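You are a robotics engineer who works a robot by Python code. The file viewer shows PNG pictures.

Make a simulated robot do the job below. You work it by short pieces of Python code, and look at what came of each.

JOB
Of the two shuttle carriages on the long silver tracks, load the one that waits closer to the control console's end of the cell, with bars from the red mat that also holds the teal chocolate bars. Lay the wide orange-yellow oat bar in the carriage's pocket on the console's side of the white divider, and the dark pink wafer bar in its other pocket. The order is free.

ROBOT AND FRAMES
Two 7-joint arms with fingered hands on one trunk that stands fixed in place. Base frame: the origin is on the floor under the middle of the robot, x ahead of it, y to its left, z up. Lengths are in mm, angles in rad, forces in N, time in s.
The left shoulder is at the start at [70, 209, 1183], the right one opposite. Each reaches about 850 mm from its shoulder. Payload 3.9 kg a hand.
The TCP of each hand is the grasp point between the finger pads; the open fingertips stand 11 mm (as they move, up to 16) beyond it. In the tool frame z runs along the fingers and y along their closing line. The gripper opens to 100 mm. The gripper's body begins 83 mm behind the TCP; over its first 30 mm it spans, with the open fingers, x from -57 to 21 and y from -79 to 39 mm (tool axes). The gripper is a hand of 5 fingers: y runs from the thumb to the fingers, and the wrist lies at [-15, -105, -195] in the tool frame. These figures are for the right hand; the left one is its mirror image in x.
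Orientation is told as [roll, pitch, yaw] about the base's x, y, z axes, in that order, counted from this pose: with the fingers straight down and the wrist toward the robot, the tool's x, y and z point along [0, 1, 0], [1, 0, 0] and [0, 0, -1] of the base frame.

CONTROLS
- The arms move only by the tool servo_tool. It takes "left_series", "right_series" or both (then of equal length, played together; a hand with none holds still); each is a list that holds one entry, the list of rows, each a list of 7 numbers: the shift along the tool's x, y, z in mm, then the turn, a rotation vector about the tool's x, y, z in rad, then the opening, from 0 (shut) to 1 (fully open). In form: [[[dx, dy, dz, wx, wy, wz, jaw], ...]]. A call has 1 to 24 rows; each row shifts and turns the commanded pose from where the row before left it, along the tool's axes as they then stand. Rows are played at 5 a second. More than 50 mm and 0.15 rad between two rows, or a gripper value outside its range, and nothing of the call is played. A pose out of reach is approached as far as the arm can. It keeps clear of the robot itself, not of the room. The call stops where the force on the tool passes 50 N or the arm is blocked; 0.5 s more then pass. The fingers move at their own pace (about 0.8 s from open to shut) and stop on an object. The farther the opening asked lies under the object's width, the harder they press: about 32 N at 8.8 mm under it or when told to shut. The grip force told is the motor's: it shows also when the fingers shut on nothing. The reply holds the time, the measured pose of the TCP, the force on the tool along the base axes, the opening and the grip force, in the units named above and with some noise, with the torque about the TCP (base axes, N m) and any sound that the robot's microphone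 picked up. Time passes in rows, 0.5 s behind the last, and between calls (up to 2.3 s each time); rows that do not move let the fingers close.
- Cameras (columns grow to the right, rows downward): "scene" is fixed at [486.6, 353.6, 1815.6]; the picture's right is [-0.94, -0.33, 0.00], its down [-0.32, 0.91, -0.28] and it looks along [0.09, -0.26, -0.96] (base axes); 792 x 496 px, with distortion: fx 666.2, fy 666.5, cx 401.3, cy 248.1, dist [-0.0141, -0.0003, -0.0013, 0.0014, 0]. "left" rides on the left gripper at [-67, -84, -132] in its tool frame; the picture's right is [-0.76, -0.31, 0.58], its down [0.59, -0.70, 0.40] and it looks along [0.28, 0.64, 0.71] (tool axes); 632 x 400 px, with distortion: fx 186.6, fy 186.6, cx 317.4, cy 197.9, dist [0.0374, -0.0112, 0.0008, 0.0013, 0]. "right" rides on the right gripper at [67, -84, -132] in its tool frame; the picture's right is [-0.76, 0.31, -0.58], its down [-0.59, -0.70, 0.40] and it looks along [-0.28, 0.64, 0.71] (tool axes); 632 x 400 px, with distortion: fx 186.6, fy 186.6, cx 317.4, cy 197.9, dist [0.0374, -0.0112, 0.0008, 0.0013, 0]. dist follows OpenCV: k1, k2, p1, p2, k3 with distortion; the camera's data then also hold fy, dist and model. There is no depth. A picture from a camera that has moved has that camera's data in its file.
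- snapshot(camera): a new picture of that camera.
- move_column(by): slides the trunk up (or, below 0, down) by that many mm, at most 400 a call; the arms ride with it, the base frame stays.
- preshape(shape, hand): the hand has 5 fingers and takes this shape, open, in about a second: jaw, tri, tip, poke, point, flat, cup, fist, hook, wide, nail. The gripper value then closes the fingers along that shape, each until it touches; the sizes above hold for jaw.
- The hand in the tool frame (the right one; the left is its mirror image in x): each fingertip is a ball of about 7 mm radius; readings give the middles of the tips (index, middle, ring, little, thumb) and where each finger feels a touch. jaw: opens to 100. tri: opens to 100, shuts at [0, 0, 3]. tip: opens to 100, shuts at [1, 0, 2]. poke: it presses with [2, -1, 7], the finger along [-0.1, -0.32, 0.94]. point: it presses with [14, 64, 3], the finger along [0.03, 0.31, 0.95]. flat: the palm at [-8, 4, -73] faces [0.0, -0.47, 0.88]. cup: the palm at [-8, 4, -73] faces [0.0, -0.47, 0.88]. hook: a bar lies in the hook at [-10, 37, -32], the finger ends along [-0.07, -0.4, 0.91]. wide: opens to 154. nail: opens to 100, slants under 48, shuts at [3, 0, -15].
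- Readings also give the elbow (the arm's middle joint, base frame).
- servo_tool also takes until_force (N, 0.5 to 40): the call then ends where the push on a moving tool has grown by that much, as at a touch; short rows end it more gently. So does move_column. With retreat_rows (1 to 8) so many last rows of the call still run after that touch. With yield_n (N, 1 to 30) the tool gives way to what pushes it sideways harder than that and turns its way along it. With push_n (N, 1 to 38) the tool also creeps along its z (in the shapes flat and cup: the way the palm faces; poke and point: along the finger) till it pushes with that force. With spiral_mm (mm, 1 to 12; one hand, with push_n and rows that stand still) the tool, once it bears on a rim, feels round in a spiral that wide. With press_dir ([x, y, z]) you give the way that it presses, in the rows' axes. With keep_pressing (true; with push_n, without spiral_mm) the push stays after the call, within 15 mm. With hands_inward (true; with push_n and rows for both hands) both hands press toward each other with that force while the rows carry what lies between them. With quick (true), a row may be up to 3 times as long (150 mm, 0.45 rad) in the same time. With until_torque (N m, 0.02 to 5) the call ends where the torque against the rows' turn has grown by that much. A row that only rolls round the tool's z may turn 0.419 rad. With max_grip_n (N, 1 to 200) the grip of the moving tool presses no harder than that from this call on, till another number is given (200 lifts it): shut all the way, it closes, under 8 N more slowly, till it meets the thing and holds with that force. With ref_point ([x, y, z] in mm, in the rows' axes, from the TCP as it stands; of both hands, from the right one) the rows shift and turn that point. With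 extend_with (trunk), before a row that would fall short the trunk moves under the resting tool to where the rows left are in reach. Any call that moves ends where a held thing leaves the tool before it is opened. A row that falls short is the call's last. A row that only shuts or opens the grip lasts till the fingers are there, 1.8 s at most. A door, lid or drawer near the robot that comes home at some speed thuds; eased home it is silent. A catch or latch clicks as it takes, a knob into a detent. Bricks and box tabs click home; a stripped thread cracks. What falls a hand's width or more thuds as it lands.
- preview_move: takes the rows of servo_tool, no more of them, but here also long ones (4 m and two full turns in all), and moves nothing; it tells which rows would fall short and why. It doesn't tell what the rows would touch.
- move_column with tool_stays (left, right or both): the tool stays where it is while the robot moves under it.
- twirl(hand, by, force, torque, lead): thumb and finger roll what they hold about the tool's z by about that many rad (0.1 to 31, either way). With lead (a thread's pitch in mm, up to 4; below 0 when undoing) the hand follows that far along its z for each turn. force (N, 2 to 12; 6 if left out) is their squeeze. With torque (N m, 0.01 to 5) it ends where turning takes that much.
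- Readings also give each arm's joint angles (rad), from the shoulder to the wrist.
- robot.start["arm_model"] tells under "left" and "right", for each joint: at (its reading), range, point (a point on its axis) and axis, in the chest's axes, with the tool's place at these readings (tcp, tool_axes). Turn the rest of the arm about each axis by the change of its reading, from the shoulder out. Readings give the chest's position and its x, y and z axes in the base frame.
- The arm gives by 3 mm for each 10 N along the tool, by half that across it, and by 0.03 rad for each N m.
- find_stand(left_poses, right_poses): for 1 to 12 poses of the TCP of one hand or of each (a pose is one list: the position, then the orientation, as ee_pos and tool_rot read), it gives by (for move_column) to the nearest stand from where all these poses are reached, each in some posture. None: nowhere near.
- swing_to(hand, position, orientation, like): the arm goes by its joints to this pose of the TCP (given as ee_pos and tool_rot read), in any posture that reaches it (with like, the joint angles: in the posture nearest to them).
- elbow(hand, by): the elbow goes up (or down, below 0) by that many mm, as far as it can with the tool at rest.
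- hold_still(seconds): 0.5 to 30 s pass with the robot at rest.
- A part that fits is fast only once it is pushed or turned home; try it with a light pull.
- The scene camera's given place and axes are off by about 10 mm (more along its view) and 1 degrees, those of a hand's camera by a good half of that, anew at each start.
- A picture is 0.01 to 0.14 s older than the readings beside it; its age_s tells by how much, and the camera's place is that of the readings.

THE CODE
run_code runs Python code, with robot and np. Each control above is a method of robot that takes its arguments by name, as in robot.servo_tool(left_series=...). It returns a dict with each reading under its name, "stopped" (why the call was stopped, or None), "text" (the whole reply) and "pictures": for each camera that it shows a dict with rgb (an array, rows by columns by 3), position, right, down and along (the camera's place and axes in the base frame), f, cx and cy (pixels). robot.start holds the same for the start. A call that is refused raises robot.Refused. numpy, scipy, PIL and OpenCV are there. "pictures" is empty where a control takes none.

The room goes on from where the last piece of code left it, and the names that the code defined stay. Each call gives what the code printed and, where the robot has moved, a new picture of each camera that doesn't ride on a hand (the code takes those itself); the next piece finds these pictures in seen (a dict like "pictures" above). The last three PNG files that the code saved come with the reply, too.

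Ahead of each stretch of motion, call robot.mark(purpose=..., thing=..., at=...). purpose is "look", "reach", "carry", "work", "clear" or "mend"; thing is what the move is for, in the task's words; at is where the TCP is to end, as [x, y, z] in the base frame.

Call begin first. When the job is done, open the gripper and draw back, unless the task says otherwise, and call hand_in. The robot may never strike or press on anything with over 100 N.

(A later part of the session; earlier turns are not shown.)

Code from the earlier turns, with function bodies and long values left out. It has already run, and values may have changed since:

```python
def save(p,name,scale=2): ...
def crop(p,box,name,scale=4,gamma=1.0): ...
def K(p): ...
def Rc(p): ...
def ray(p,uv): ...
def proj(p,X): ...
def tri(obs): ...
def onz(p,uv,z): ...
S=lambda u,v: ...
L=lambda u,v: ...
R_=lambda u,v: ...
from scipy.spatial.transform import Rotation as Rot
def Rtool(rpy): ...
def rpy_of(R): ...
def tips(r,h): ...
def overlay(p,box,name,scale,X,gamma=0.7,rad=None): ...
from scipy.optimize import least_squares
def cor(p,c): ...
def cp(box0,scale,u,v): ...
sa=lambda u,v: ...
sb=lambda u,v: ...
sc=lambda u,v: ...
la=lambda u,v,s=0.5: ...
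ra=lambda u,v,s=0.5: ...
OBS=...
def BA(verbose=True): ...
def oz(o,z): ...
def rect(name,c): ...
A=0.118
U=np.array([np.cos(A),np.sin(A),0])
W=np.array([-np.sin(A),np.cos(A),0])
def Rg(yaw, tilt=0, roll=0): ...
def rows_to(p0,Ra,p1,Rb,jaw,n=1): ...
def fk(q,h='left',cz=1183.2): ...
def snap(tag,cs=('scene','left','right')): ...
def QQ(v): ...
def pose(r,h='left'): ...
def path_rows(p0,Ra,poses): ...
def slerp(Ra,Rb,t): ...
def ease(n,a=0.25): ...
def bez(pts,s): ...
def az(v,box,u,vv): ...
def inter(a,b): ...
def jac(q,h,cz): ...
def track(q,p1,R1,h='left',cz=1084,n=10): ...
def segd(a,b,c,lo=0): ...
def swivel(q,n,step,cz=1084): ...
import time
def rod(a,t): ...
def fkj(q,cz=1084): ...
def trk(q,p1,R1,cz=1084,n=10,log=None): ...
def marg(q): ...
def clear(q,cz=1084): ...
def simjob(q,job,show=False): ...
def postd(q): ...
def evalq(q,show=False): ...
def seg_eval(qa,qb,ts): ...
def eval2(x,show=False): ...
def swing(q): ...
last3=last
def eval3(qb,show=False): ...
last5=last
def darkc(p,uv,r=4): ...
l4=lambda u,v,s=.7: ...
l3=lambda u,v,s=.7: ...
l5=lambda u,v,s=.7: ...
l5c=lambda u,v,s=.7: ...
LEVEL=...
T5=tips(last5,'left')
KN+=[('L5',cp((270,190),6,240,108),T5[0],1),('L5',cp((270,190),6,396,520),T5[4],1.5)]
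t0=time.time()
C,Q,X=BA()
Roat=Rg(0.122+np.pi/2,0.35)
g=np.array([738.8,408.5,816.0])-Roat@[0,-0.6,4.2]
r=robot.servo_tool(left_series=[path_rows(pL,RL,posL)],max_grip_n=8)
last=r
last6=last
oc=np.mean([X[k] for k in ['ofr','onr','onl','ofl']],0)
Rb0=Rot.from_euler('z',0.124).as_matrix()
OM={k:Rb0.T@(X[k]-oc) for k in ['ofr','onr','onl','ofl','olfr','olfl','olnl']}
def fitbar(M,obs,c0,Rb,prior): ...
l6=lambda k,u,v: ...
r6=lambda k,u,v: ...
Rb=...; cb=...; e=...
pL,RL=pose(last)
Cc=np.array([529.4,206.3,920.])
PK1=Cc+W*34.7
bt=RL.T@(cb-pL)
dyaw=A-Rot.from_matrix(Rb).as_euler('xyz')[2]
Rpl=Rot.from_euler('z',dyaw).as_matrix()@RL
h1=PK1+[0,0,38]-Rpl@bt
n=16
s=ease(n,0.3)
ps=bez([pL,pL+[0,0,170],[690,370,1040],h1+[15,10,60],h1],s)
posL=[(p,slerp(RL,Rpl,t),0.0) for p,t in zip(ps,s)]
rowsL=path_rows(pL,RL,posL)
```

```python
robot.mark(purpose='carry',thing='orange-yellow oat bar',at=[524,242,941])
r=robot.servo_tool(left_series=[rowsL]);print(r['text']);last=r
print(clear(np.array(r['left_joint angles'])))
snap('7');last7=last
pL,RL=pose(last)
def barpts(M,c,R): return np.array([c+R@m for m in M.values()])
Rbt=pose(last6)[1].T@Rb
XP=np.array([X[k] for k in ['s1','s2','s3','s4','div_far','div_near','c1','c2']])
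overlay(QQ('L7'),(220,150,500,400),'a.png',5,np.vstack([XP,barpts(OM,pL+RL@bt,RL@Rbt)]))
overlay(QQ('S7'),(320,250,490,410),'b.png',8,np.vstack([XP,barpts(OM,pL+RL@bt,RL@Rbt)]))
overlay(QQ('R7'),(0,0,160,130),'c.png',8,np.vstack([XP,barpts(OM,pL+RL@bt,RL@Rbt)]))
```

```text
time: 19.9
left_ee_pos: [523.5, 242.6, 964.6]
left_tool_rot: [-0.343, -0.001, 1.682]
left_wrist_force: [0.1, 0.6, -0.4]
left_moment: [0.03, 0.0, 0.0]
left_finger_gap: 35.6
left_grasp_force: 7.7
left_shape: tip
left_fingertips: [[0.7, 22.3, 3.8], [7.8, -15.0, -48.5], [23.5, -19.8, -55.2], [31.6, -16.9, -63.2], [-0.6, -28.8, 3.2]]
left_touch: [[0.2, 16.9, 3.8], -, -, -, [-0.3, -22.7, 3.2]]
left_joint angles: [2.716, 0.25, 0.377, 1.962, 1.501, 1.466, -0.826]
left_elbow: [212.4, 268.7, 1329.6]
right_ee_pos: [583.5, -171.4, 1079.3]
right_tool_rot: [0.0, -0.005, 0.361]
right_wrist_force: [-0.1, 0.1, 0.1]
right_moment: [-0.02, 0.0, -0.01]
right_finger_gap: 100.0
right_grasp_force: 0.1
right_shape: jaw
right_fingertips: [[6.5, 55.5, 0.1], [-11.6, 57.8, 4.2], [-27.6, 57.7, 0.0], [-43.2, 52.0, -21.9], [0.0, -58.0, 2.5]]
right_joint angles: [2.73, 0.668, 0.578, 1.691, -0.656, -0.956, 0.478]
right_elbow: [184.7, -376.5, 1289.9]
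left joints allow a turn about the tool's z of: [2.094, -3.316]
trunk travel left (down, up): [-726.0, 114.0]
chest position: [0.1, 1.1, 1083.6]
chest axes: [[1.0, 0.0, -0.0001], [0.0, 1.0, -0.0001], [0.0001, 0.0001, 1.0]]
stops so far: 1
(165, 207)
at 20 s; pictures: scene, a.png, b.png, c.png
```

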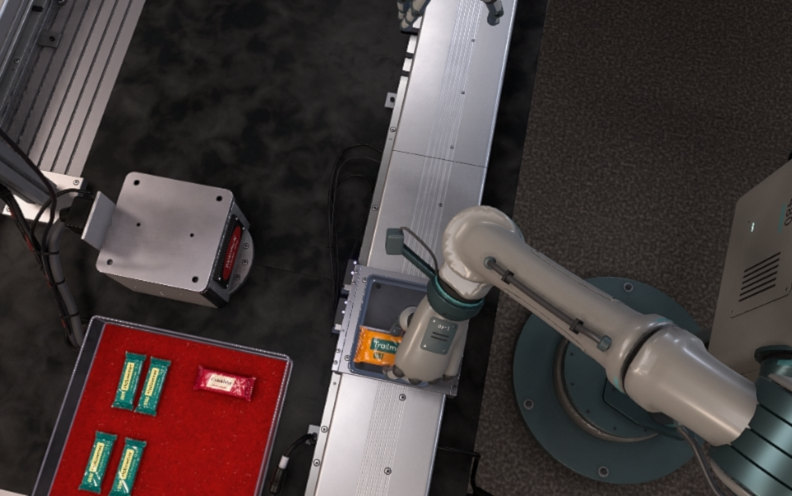

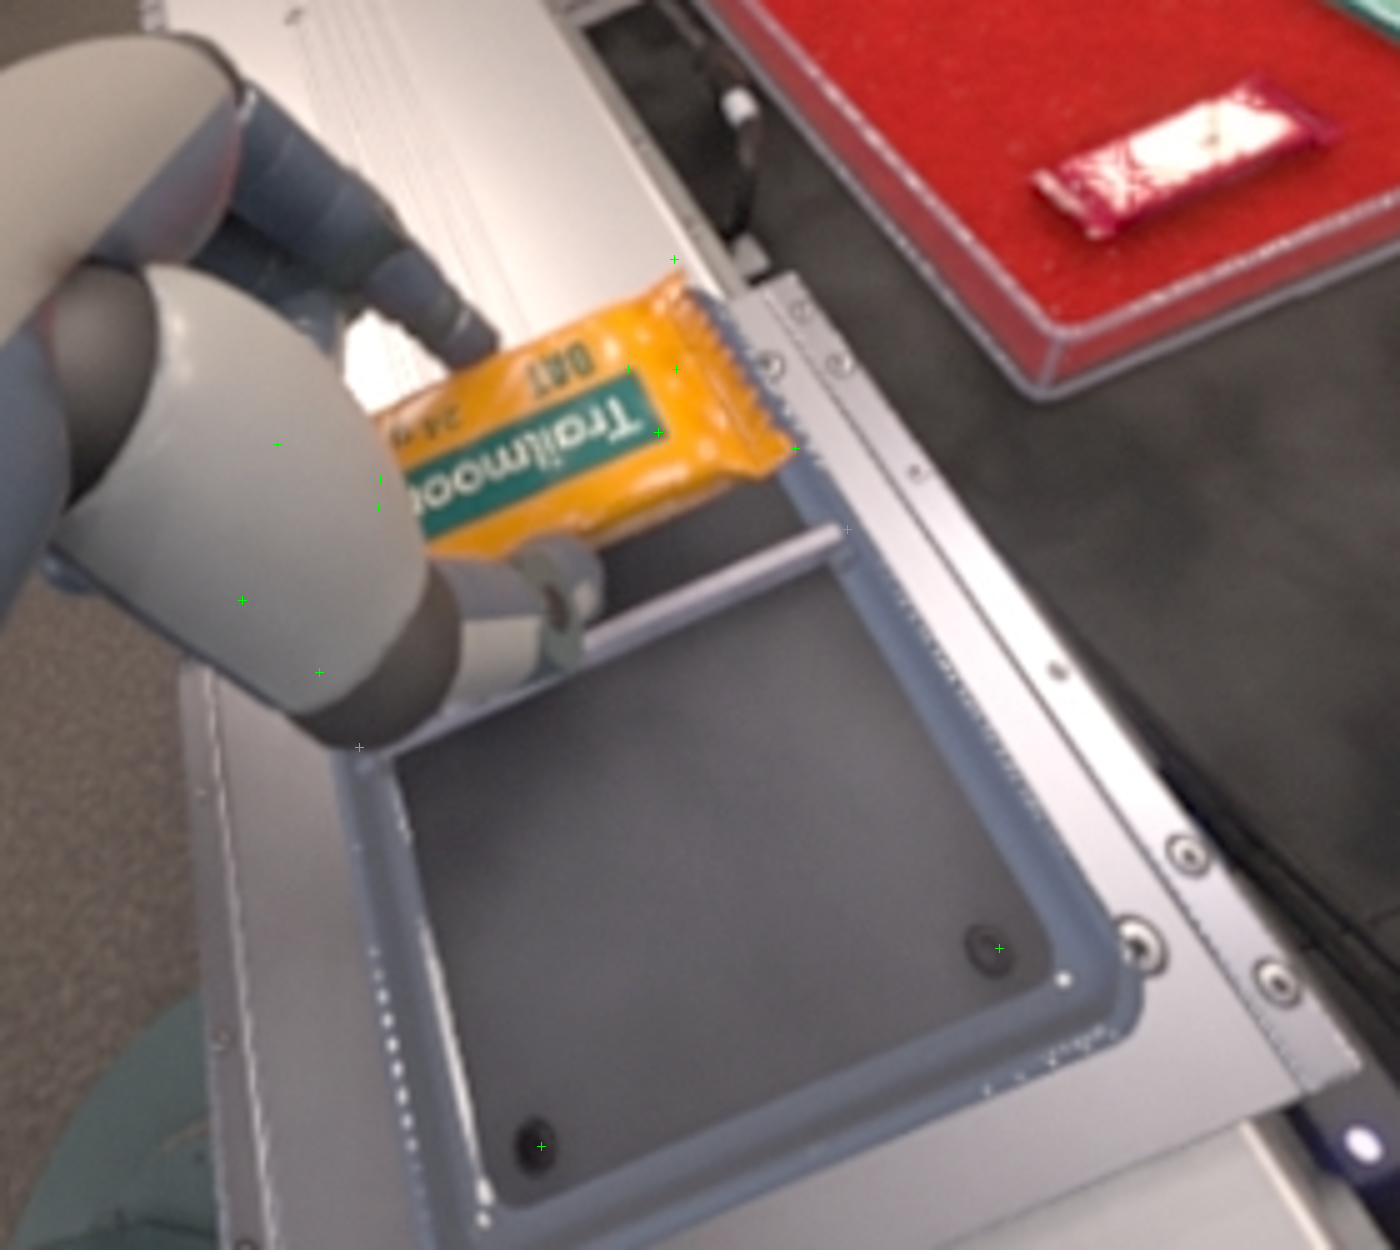

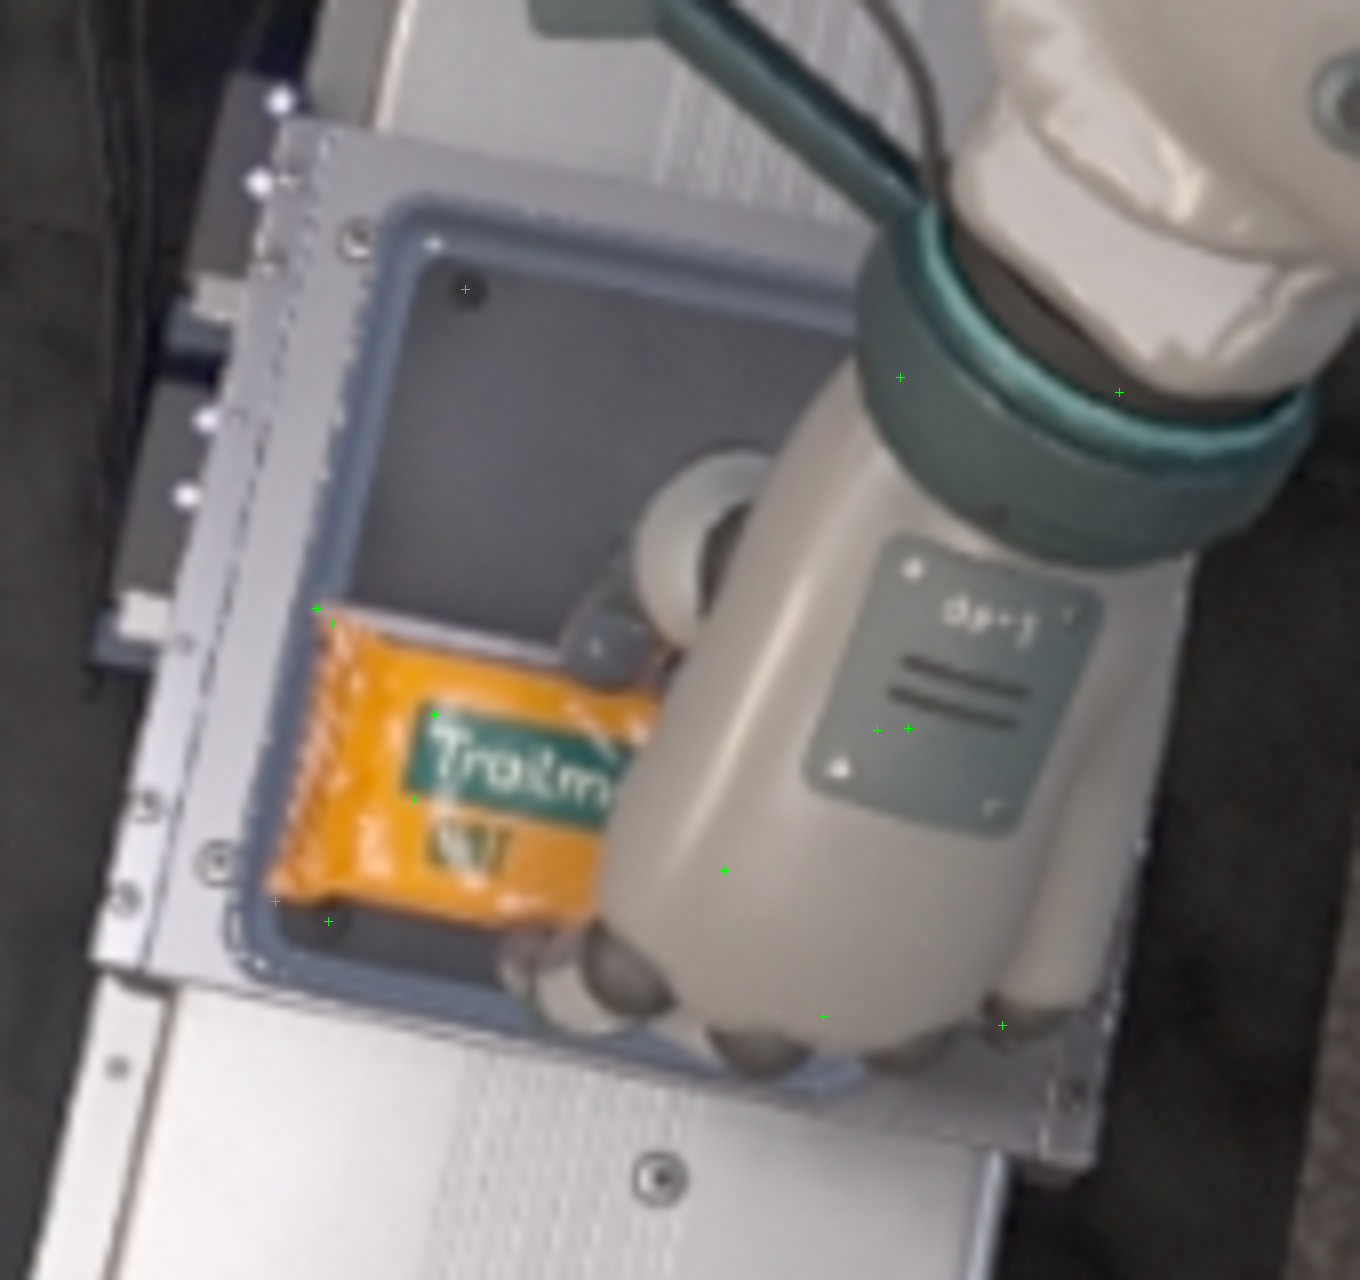

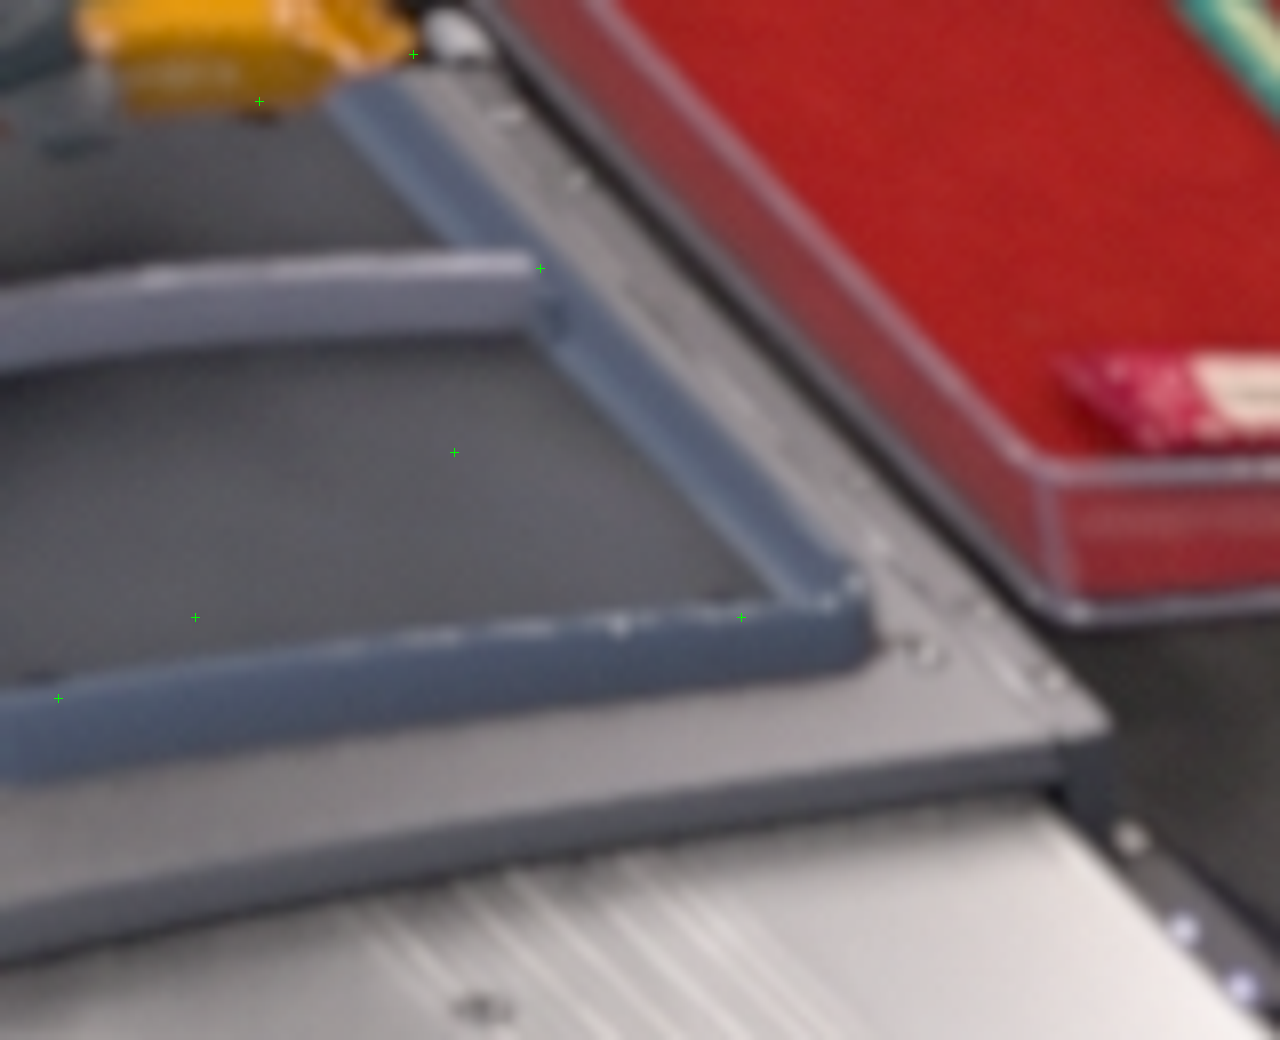

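```python
pL,RL=pose(last)
tgt=pL-U*0.6+W*0.9;tgt[2]=939
posL=[(pL+(tgt-pL)*np.array([min(1,t*2),min(1,t*2),t]),RL,0.0) for t in [0.2,0.4,0.58,0.73,0.84,0.92,1]]
r=robot.servo_tool(left_series=[path_rows(pL,RL,posL)],until_force=2);print(r['text']);last=r
snap('8');last8=last
pL,RL=pose(last)
overlay(QQ('L8'),(220,150,500,400),'a.png',5,np.vstack([XP,barpts(OM,pL+RL@bt,RL@Rbt)]))
overlay(QQ('S8'),(320,250,490,410),'b.png',8,[])
overlay(QQ('R8'),(0,0,160,130),'c.png',8,[])
```

```text
time: 21.8
left_ee_pos: [522.2, 243.4, 943.6]
left_tool_rot: [-0.343, 0.0, 1.682]
left_wrist_force: [1.3, 0.1, 1.5]
left_moment: [0.01, -0.01, 0.01]
left_finger_gap: 36.1
left_grasp_force: 7.8
left_shape: tip
left_fingertips: [[0.7, 22.3, 3.8], [7.8, -15.0, -48.5], [23.5, -19.8, -55.2], [31.6, -16.9, -63.2], [-0.6, -28.8, 3.2]]
left_touch: [[0.7, 18.0, 4.6], -, -, -, [1.6, -22.4, 3.3]]
left_joint angles: [2.674, 0.253, 0.374, 1.981, 1.475, 1.433, -0.759]
left_elbow: [222.0, 268.5, 1323.7]
right_ee_pos: [583.3, -171.5, 1079.3]
right_tool_rot: [0.0, -0.005, 0.361]
right_wrist_force: [0.1, 0.6, -0.5]
right_moment: [0.0, -0.01, 0.0]
right_finger_gap: 100.0
right_grasp_force: 0.1
right_shape: jaw
right_fingertips: [[6.5, 55.5, 0.1], [-11.6, 57.8, 4.2], [-27.6, 57.7, 0.0], [-43.2, 52.0, -21.9], [0.0, -58.0, 2.5]]
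right_joint angles: [2.73, 0.668, 0.578, 1.691, -0.656, -0.956, 0.478]
right_elbow: [184.7, -376.5, 1289.9]
left joints allow a turn about the tool's z of: [1.396, -3.491]
trunk travel left (down, up): [-726.0, 114.0]
chest position: [-0.0, 1.0, 1083.5]
chest axes: [[1.0, 0.0, 0.0], [0.0, 1.0, 0.0], [0.0, 0.0, 1.0]]
stops so far: 1
stopped in row 7 (left hand): the force on the tool changed by as much as was asked; the commanded pose now lies on the row's line, as far along as the tool got
at 22 s; pictures: scene, a.png, b.png, c.png
```

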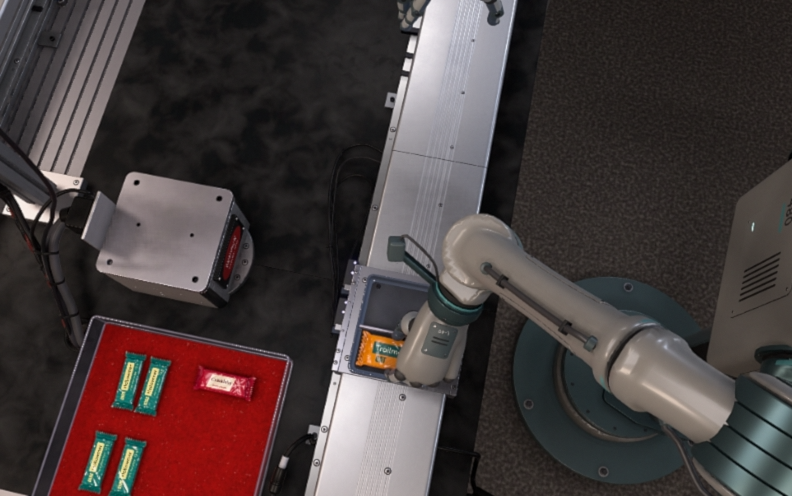

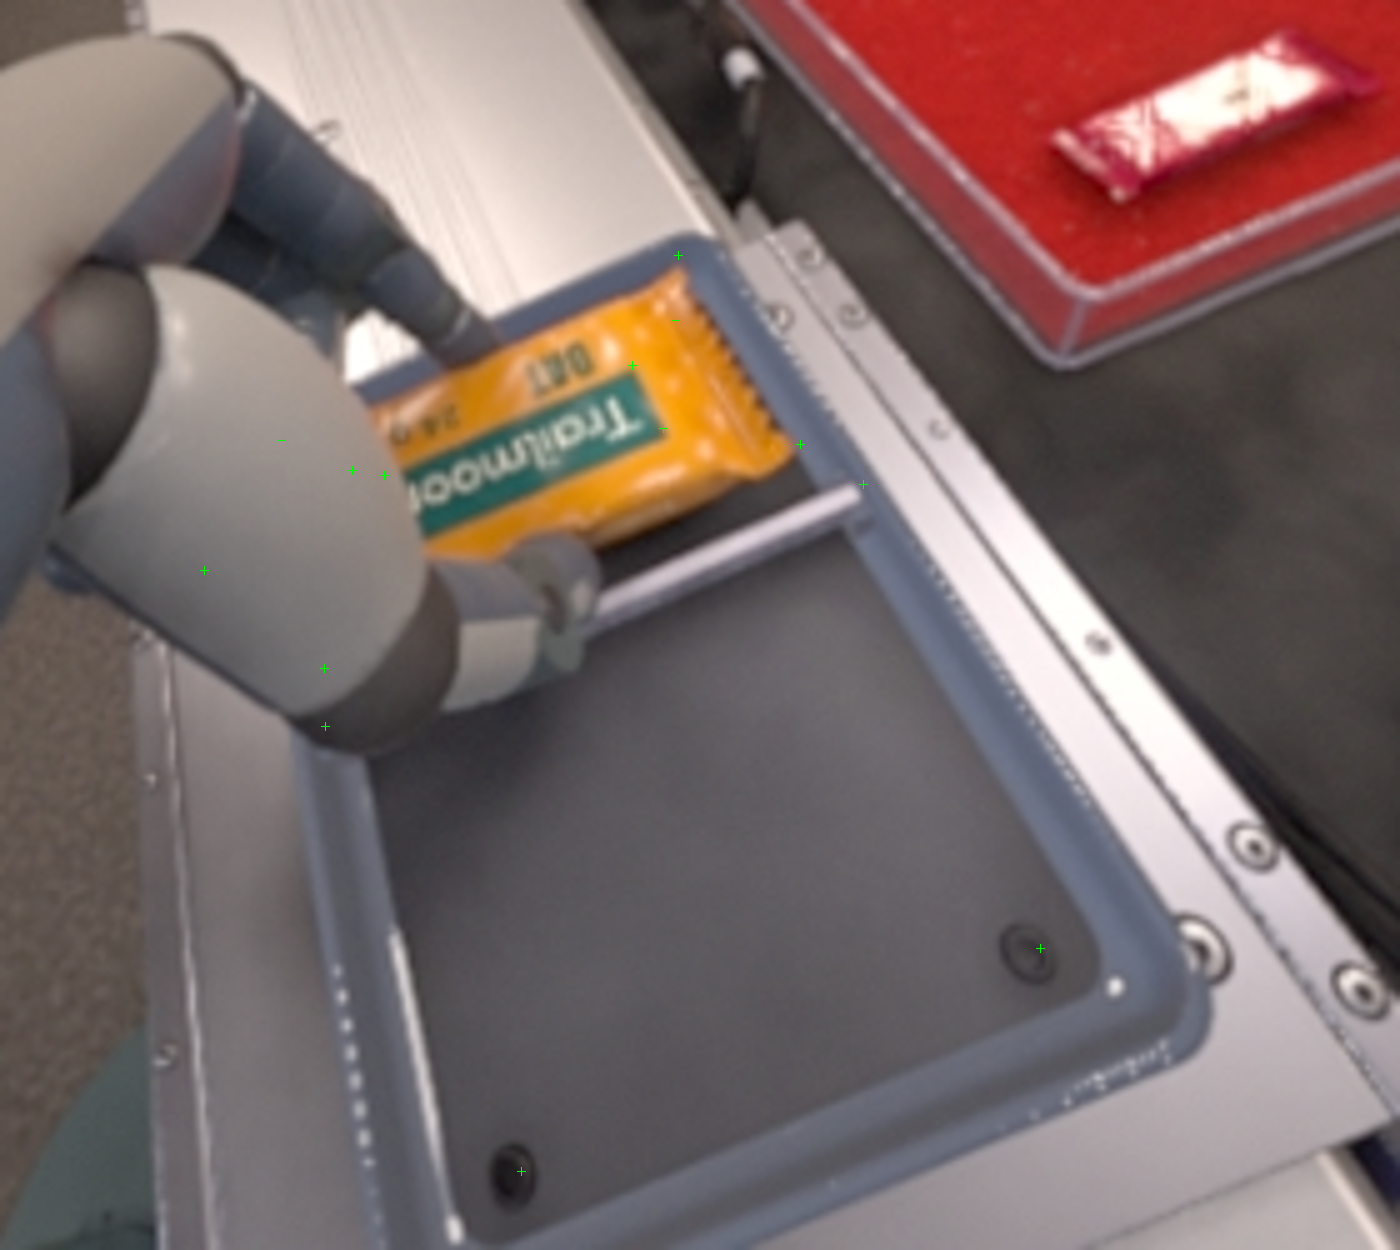

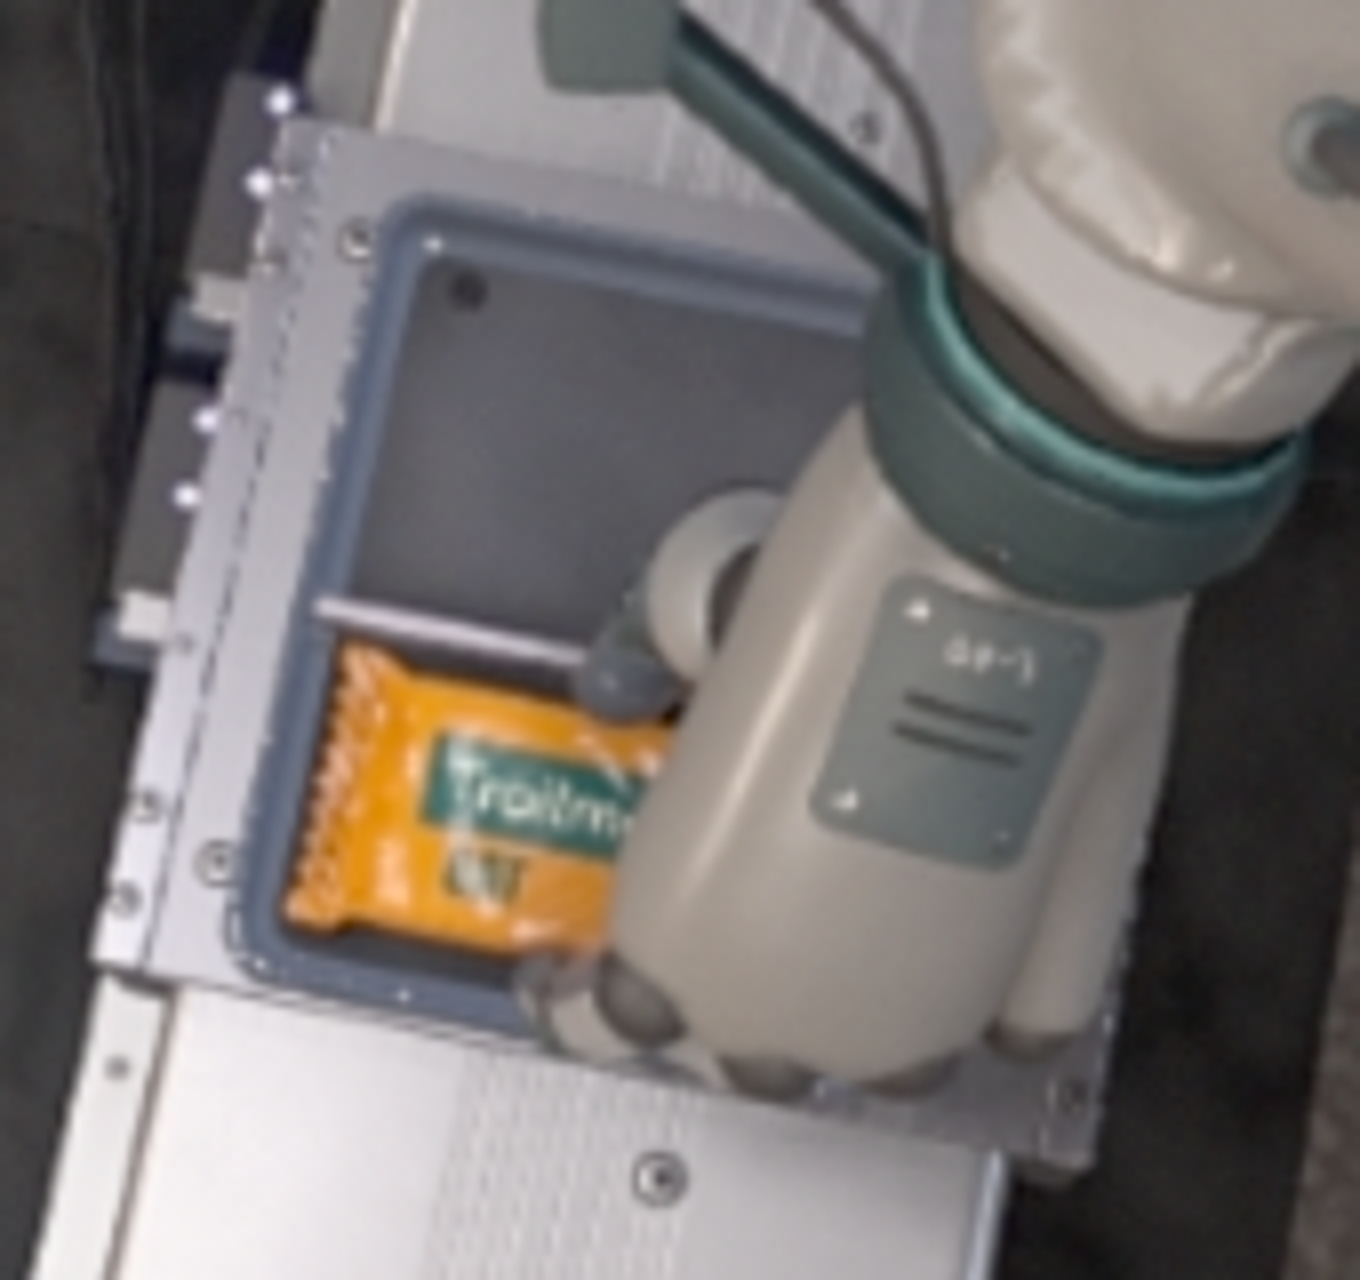

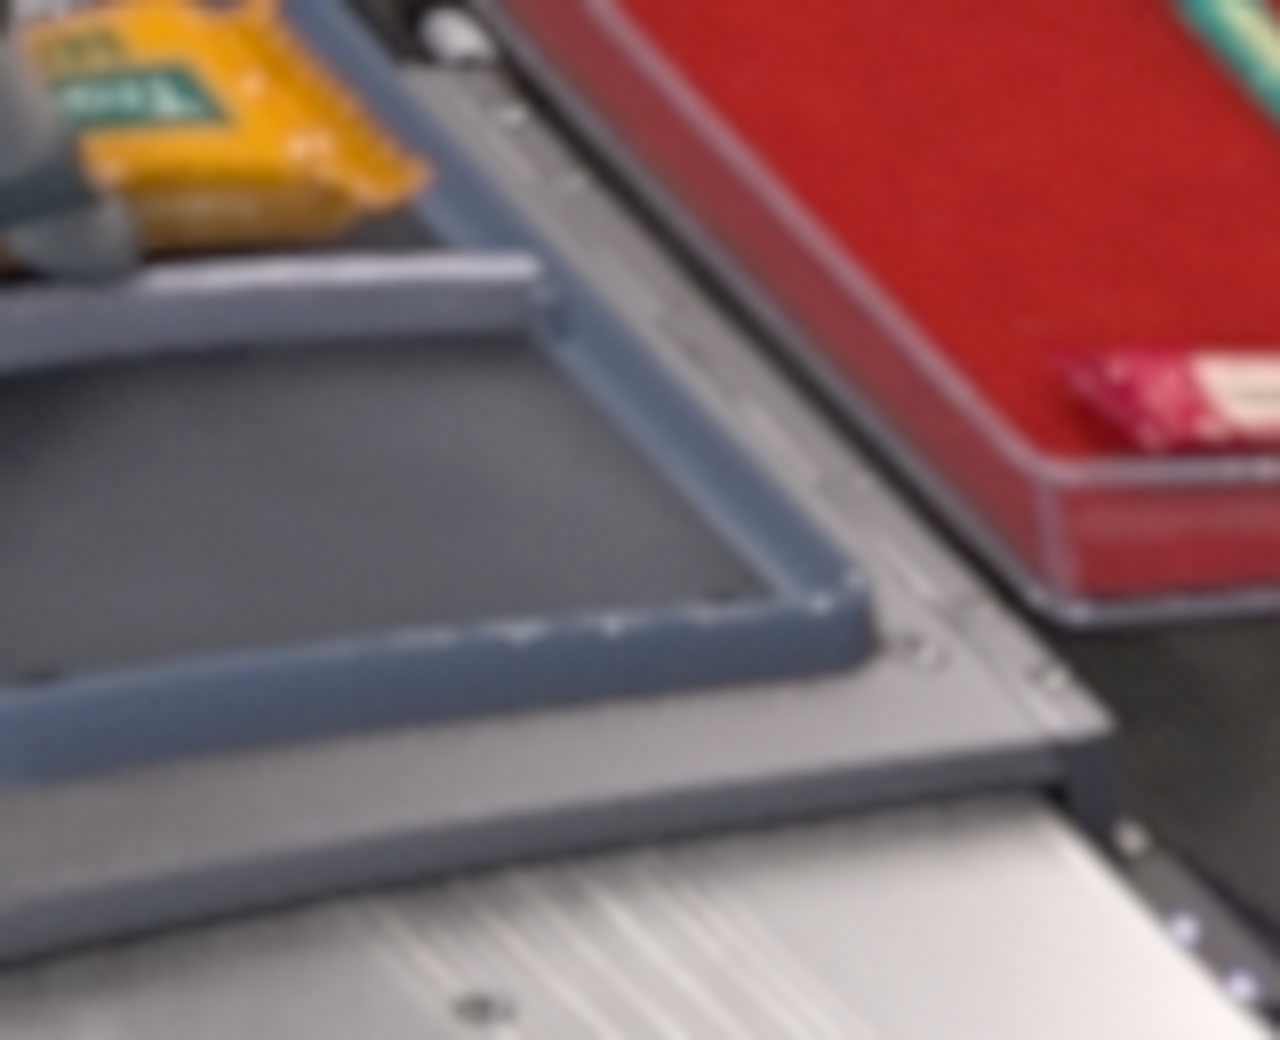

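```python
robot.mark(purpose='clear',thing='orange-yellow oat bar',at=[530,245,980])
pL,RL=pose(last)
posL=[(pL+[0,0,0.3],RL,0.40),(pL+[0,0,0.6],RL,0.44),(pL+[0,0,1.2],RL,0.47),(pL+[0,0,2],RL,0.48),(pL+[0,0,7],RL,0.48),(pL+[1,0,18],RL,0.48),(pL+[4,1,29],RL,0.48),(pL+[8,2,36],RL,0.48)]
r=robot.servo_tool(left_series=[path_rows(pL,RL,posL)]);print(r['text']);last=r
snap('9');last9=last
overlay(QQ('L9'),(220,150,500,400),'a.png',5,[])
overlay(QQ('R9'),(0,0,160,130),'c.png',8,[])
```

```text
time: 24.1
left_ee_pos: [529.9, 245.8, 978.9]
left_tool_rot: [-0.343, -0.001, 1.682]
left_wrist_force: [1.0, 0.2, -0.6]
left_moment: [-0.01, 0.01, -0.02]
left_finger_gap: 51.9
left_grasp_force: 0.0
left_shape: tip
left_fingertips: [[-0.2, 31.0, 4.1], [9.6, -12.9, -33.8], [23.2, -17.2, -41.6], [33.6, -16.8, -49.7], [-0.4, -31.3, 3.0]]
left_joint angles: [2.73, 0.257, 0.377, 1.929, 1.508, 1.491, -0.881]
left_elbow: [207.0, 268.8, 1332.2]
right_ee_pos: [583.3, -171.5, 1079.4]
right_tool_rot: [0.0, -0.005, 0.361]
right_wrist_force: [-0.3, 0.1, -0.3]
right_moment: [-0.02, 0.01, -0.01]
right_finger_gap: 100.0
right_grasp_force: 0.1
right_shape: jaw
right_fingertips: [[6.5, 55.5, 0.1], [-11.6, 57.8, 4.2], [-27.6, 57.7, 0.0], [-43.2, 52.0, -21.9], [0.0, -58.0, 2.5]]
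right_joint angles: [2.73, 0.668, 0.578, 1.691, -0.656, -0.956, 0.478]
right_elbow: [184.7, -376.5, 1289.9]
left joints allow a turn about the tool's z of: [2.094, -3.316]
trunk travel left (down, up): [-726.0, 114.0]
chest position: [-0.0, 1.0, 1083.6]
chest axes: [[1.0, 0.0, 0.0], [0.0, 1.0, 0.0], [0.0, 0.0, 1.0]]
stops so far: 1
at 24 s; pictures: scene, a.png, c.png
```

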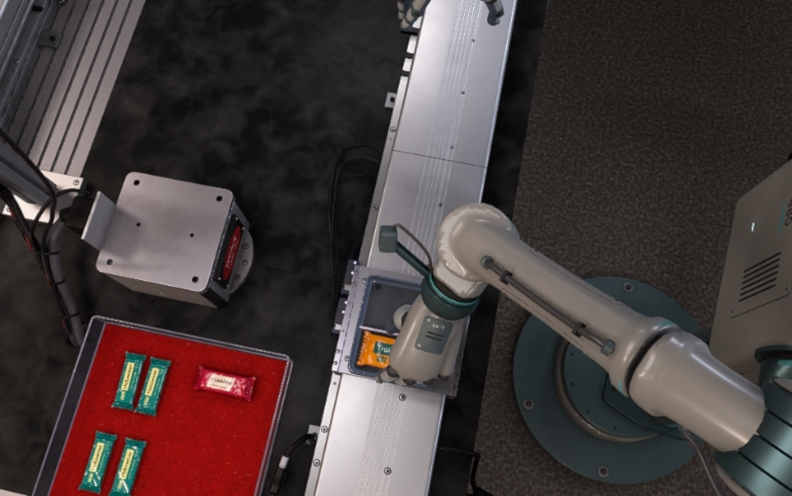

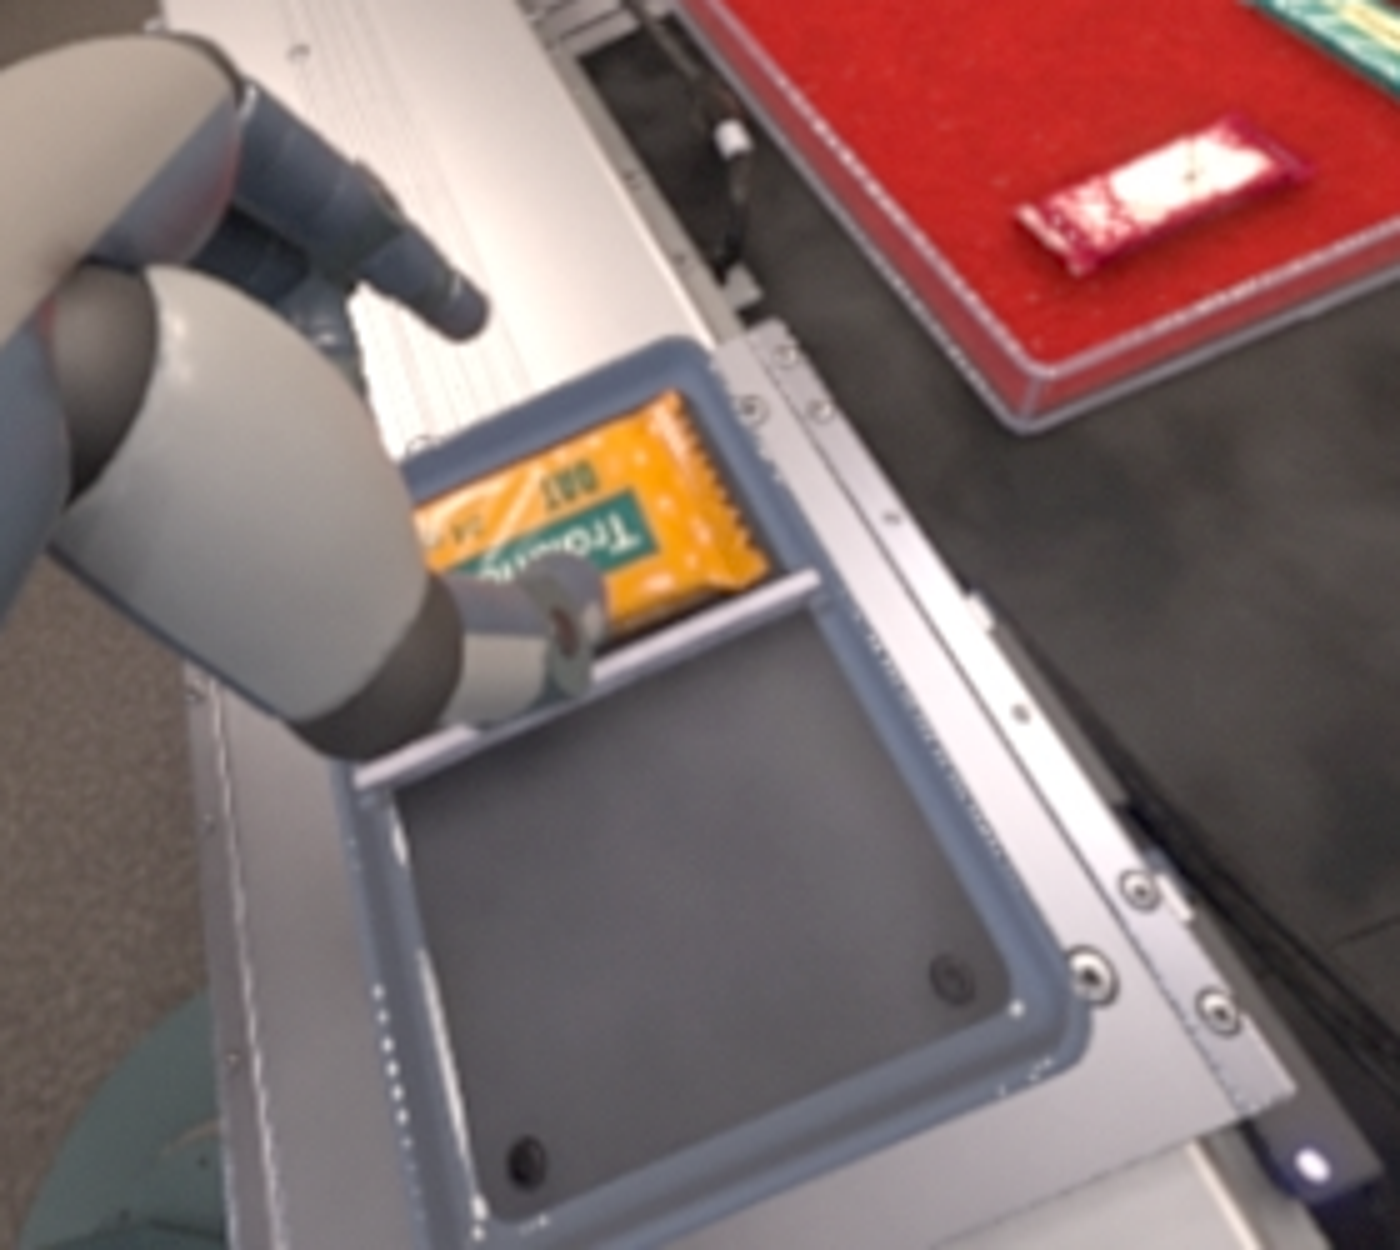

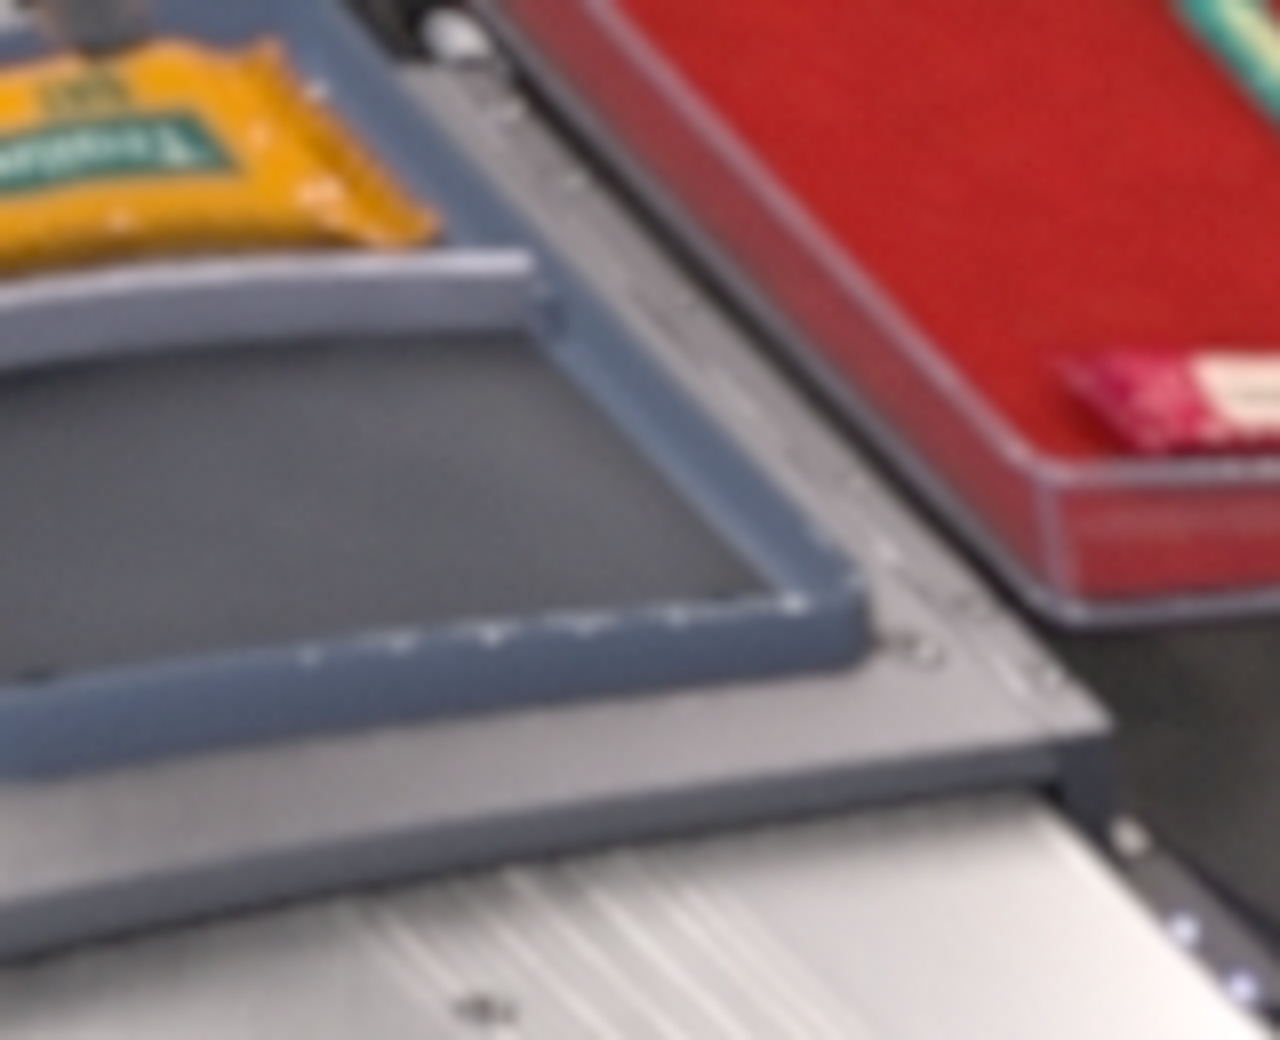

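```python
p8,R8=pose(last8)
for nm,u in [('bulge',(760,490)),('bulge2',(680,520)),('ip',(632,592)),('tip',(620,680))]:
    print(nm,[(h,round(float((onz(QQ('S8'),cp((320,250),8,*u),p8[2]+h)-p8)@W),1)) for h in (-3,15,25,40,55,70)])
o=[(QQ('S8'),cp((320,250),8,645,615)),(QQ('L8'),cp((220,150),5,545,640)),(QQ('R8'),cp((0,0),8,40,190))]
x,e=tri(o);print('ip',(x-p8)@U,(x-p8)@W,(x-p8)[2],e)
pc=np.mean([X[k] for k in ['pfr','pnr','pnl','pfl']],0)
print('wall',(X['tnr']-pc)@W,(X['tfr']-pc)@W,(X['tnr']-pc)@U)
PM={k:Rot.from_euler('z',0.119).as_matrix().T@(X[k]-pc) for k in ['pfr','pnr','pnl','pfl','plfr','plnr','plnl','plfl']}
cb2,Rb2,e=fitbar(PM,[l6('pfr',1042,872),l6('pnr',415,1138),l6('pnl',358,853),l6('pfl',880,620),l6('plfr',838,874),l6('plnr',588,982),l6('plnl',560,805),l6('plfl',790,713)],pc,Rot.from_euler('z',0.119).as_matrix(),[10,10,10,.01,.01,.2])
print(pc,cb2,Rot.from_matrix(Rb2).as_euler('xyz'),e)
Rpink=Rg(0.119+np.pi/2,0.40)
g2=np.array([pc[0],pc[1],815.3])-Rpink@[0,-2.0,3.8]
pL,RL=pose(last)
hov2=g2+[-2,0,45]
n=13;s=ease(n,0.3)
ps=bez([pL,[640,290,1010],[750,343,1010],hov2],s)
posL=[(p,slerp(RL,Rpink,t),0.46) for p,t in zip(ps,s)]
print(g2,[(round(p@U),round(p[2])) for p in ps])
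rowsL=path_rows(pL,RL,posL);print(np.linalg.norm(np.array(rowsL)[:,:3],axis=1).max())
print(simjob(np.array(last['left_joint angles']),[(p,R) for p,R,j in posL]+[(g2,Rpink)]))
print(robot.preview_move(left_series=[rowsL+path_rows(hov2,Rpink,[(g2,Rpink,.46)])])['text'])
```

```text
bulge [(-3, -64.5), (15, -60.8), (25, -58.8), (40, -55.7), (55, -52.7), (70, -49.6)]
bulge2 [(-3, -56.9), (15, -53.4), (25, -51.4), (40, -48.5), (55, -45.6), (70, -42.6)]
ip [(-3, -43.4), (15, -40.1), (25, -38.3), (40, -35.7), (55, -33.0), (70, -30.3)]
tip [(-3, -28.6), (15, -25.6), (25, -24.0), (40, -21.6), (55, -19.1), (70, -16.7)]
ip -3.3228751254813442 -39.0724503841785 7.714816092693695 [1.9, 1.7, 1.4]
wall -53.5727227789871 -55.28338809628983 -88.41173993798564
[754.794 344.078 813.352] [753.913 343.773 814.577] [ 0.001 -0.004  0.116] [ 0.7  0.3 -0.2  0.5 -0.3 -1.1 -1.2  0.6 -0.3 -0.1  1.3 -0.6 -0.1  0.5
 -0.2 -0.2]
[753.087 345.889 818.799] [(562, 981), (577, 984), (600, 989), (631, 994), (663, 995), (694, 993), (724, 984), (750, 967), (770, 941), (781, 911), (785, 887), (786, 871), (787, 864)]
32.83622852635491
(148, 77, 0.24)
every row is in reach
left fingertips at the last pose, as now bent (base frame): [[753.0, 376.0, 816.0], [735.0, 330.0, 846.0], [718.0, 324.0, 849.0], [707.0, 324.0, 853.0], [760.0, 313.0, 817.0]]
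at 24 s; pictures: scene
```

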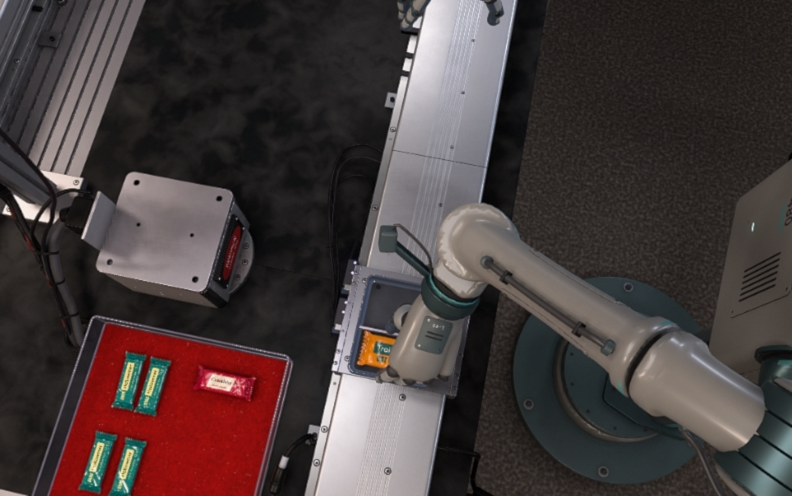

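```python
def totool(v,r):
    p,R=pose(r);q=dict(QQ(v));q['position']=R.T@(q['position']-p)
    for k in ('right','down','along'): q[k]=R.T@q[k]
    return q
L6t,R6t=totool('L6',last6),totool('R6',last6)
x,e=tri([(L6t,cp((230,140),5,325,712)),(R6t,cp((70,0),9,595,165))]);print('ring',x,e)
def rad(q,a,b,x):
    d1=ray(q,a)[1];d2=ray(q,b)[1];return np.arccos(d1@d2)*np.linalg.norm(x-q['position'])/2
print('r',rad(L6t,cp((230,140),5,378,615),cp((230,140),5,235,765),x),rad(R6t,cp((70,0),9,545,165),cp((70,0),9,640,165),x))
for v,r_ in [('L5',last5),('L9',last9),('L6',last6),('L3',last3)]: print(v,r_['left_finger_gap'],r_['left_fingertips'][4])
overlay(QQ('L5'),(250,220,370,320),'a.png',8,[])
overlay(QQ('L6'),(250,220,370,320),'b.png',8,[])
overlay(QQ('S4'),(330,280,450,370),'c.png',10,[])
```

```text
ring [  1.447 -45.983 -47.492] [0.6, 0.6]
r 11.032624009366181 8.960200311275619
L5 61.0 [-0.2, -38.3, 3.6]
L9 51.9 [-0.4, -31.3, 3.0]
L6 35.6 [-0.6, -28.8, 3.2]
L3 85.9 [-0.2, -50.3, 3.1]
at 24 s; pictures: a.png, b.png, c.png
```

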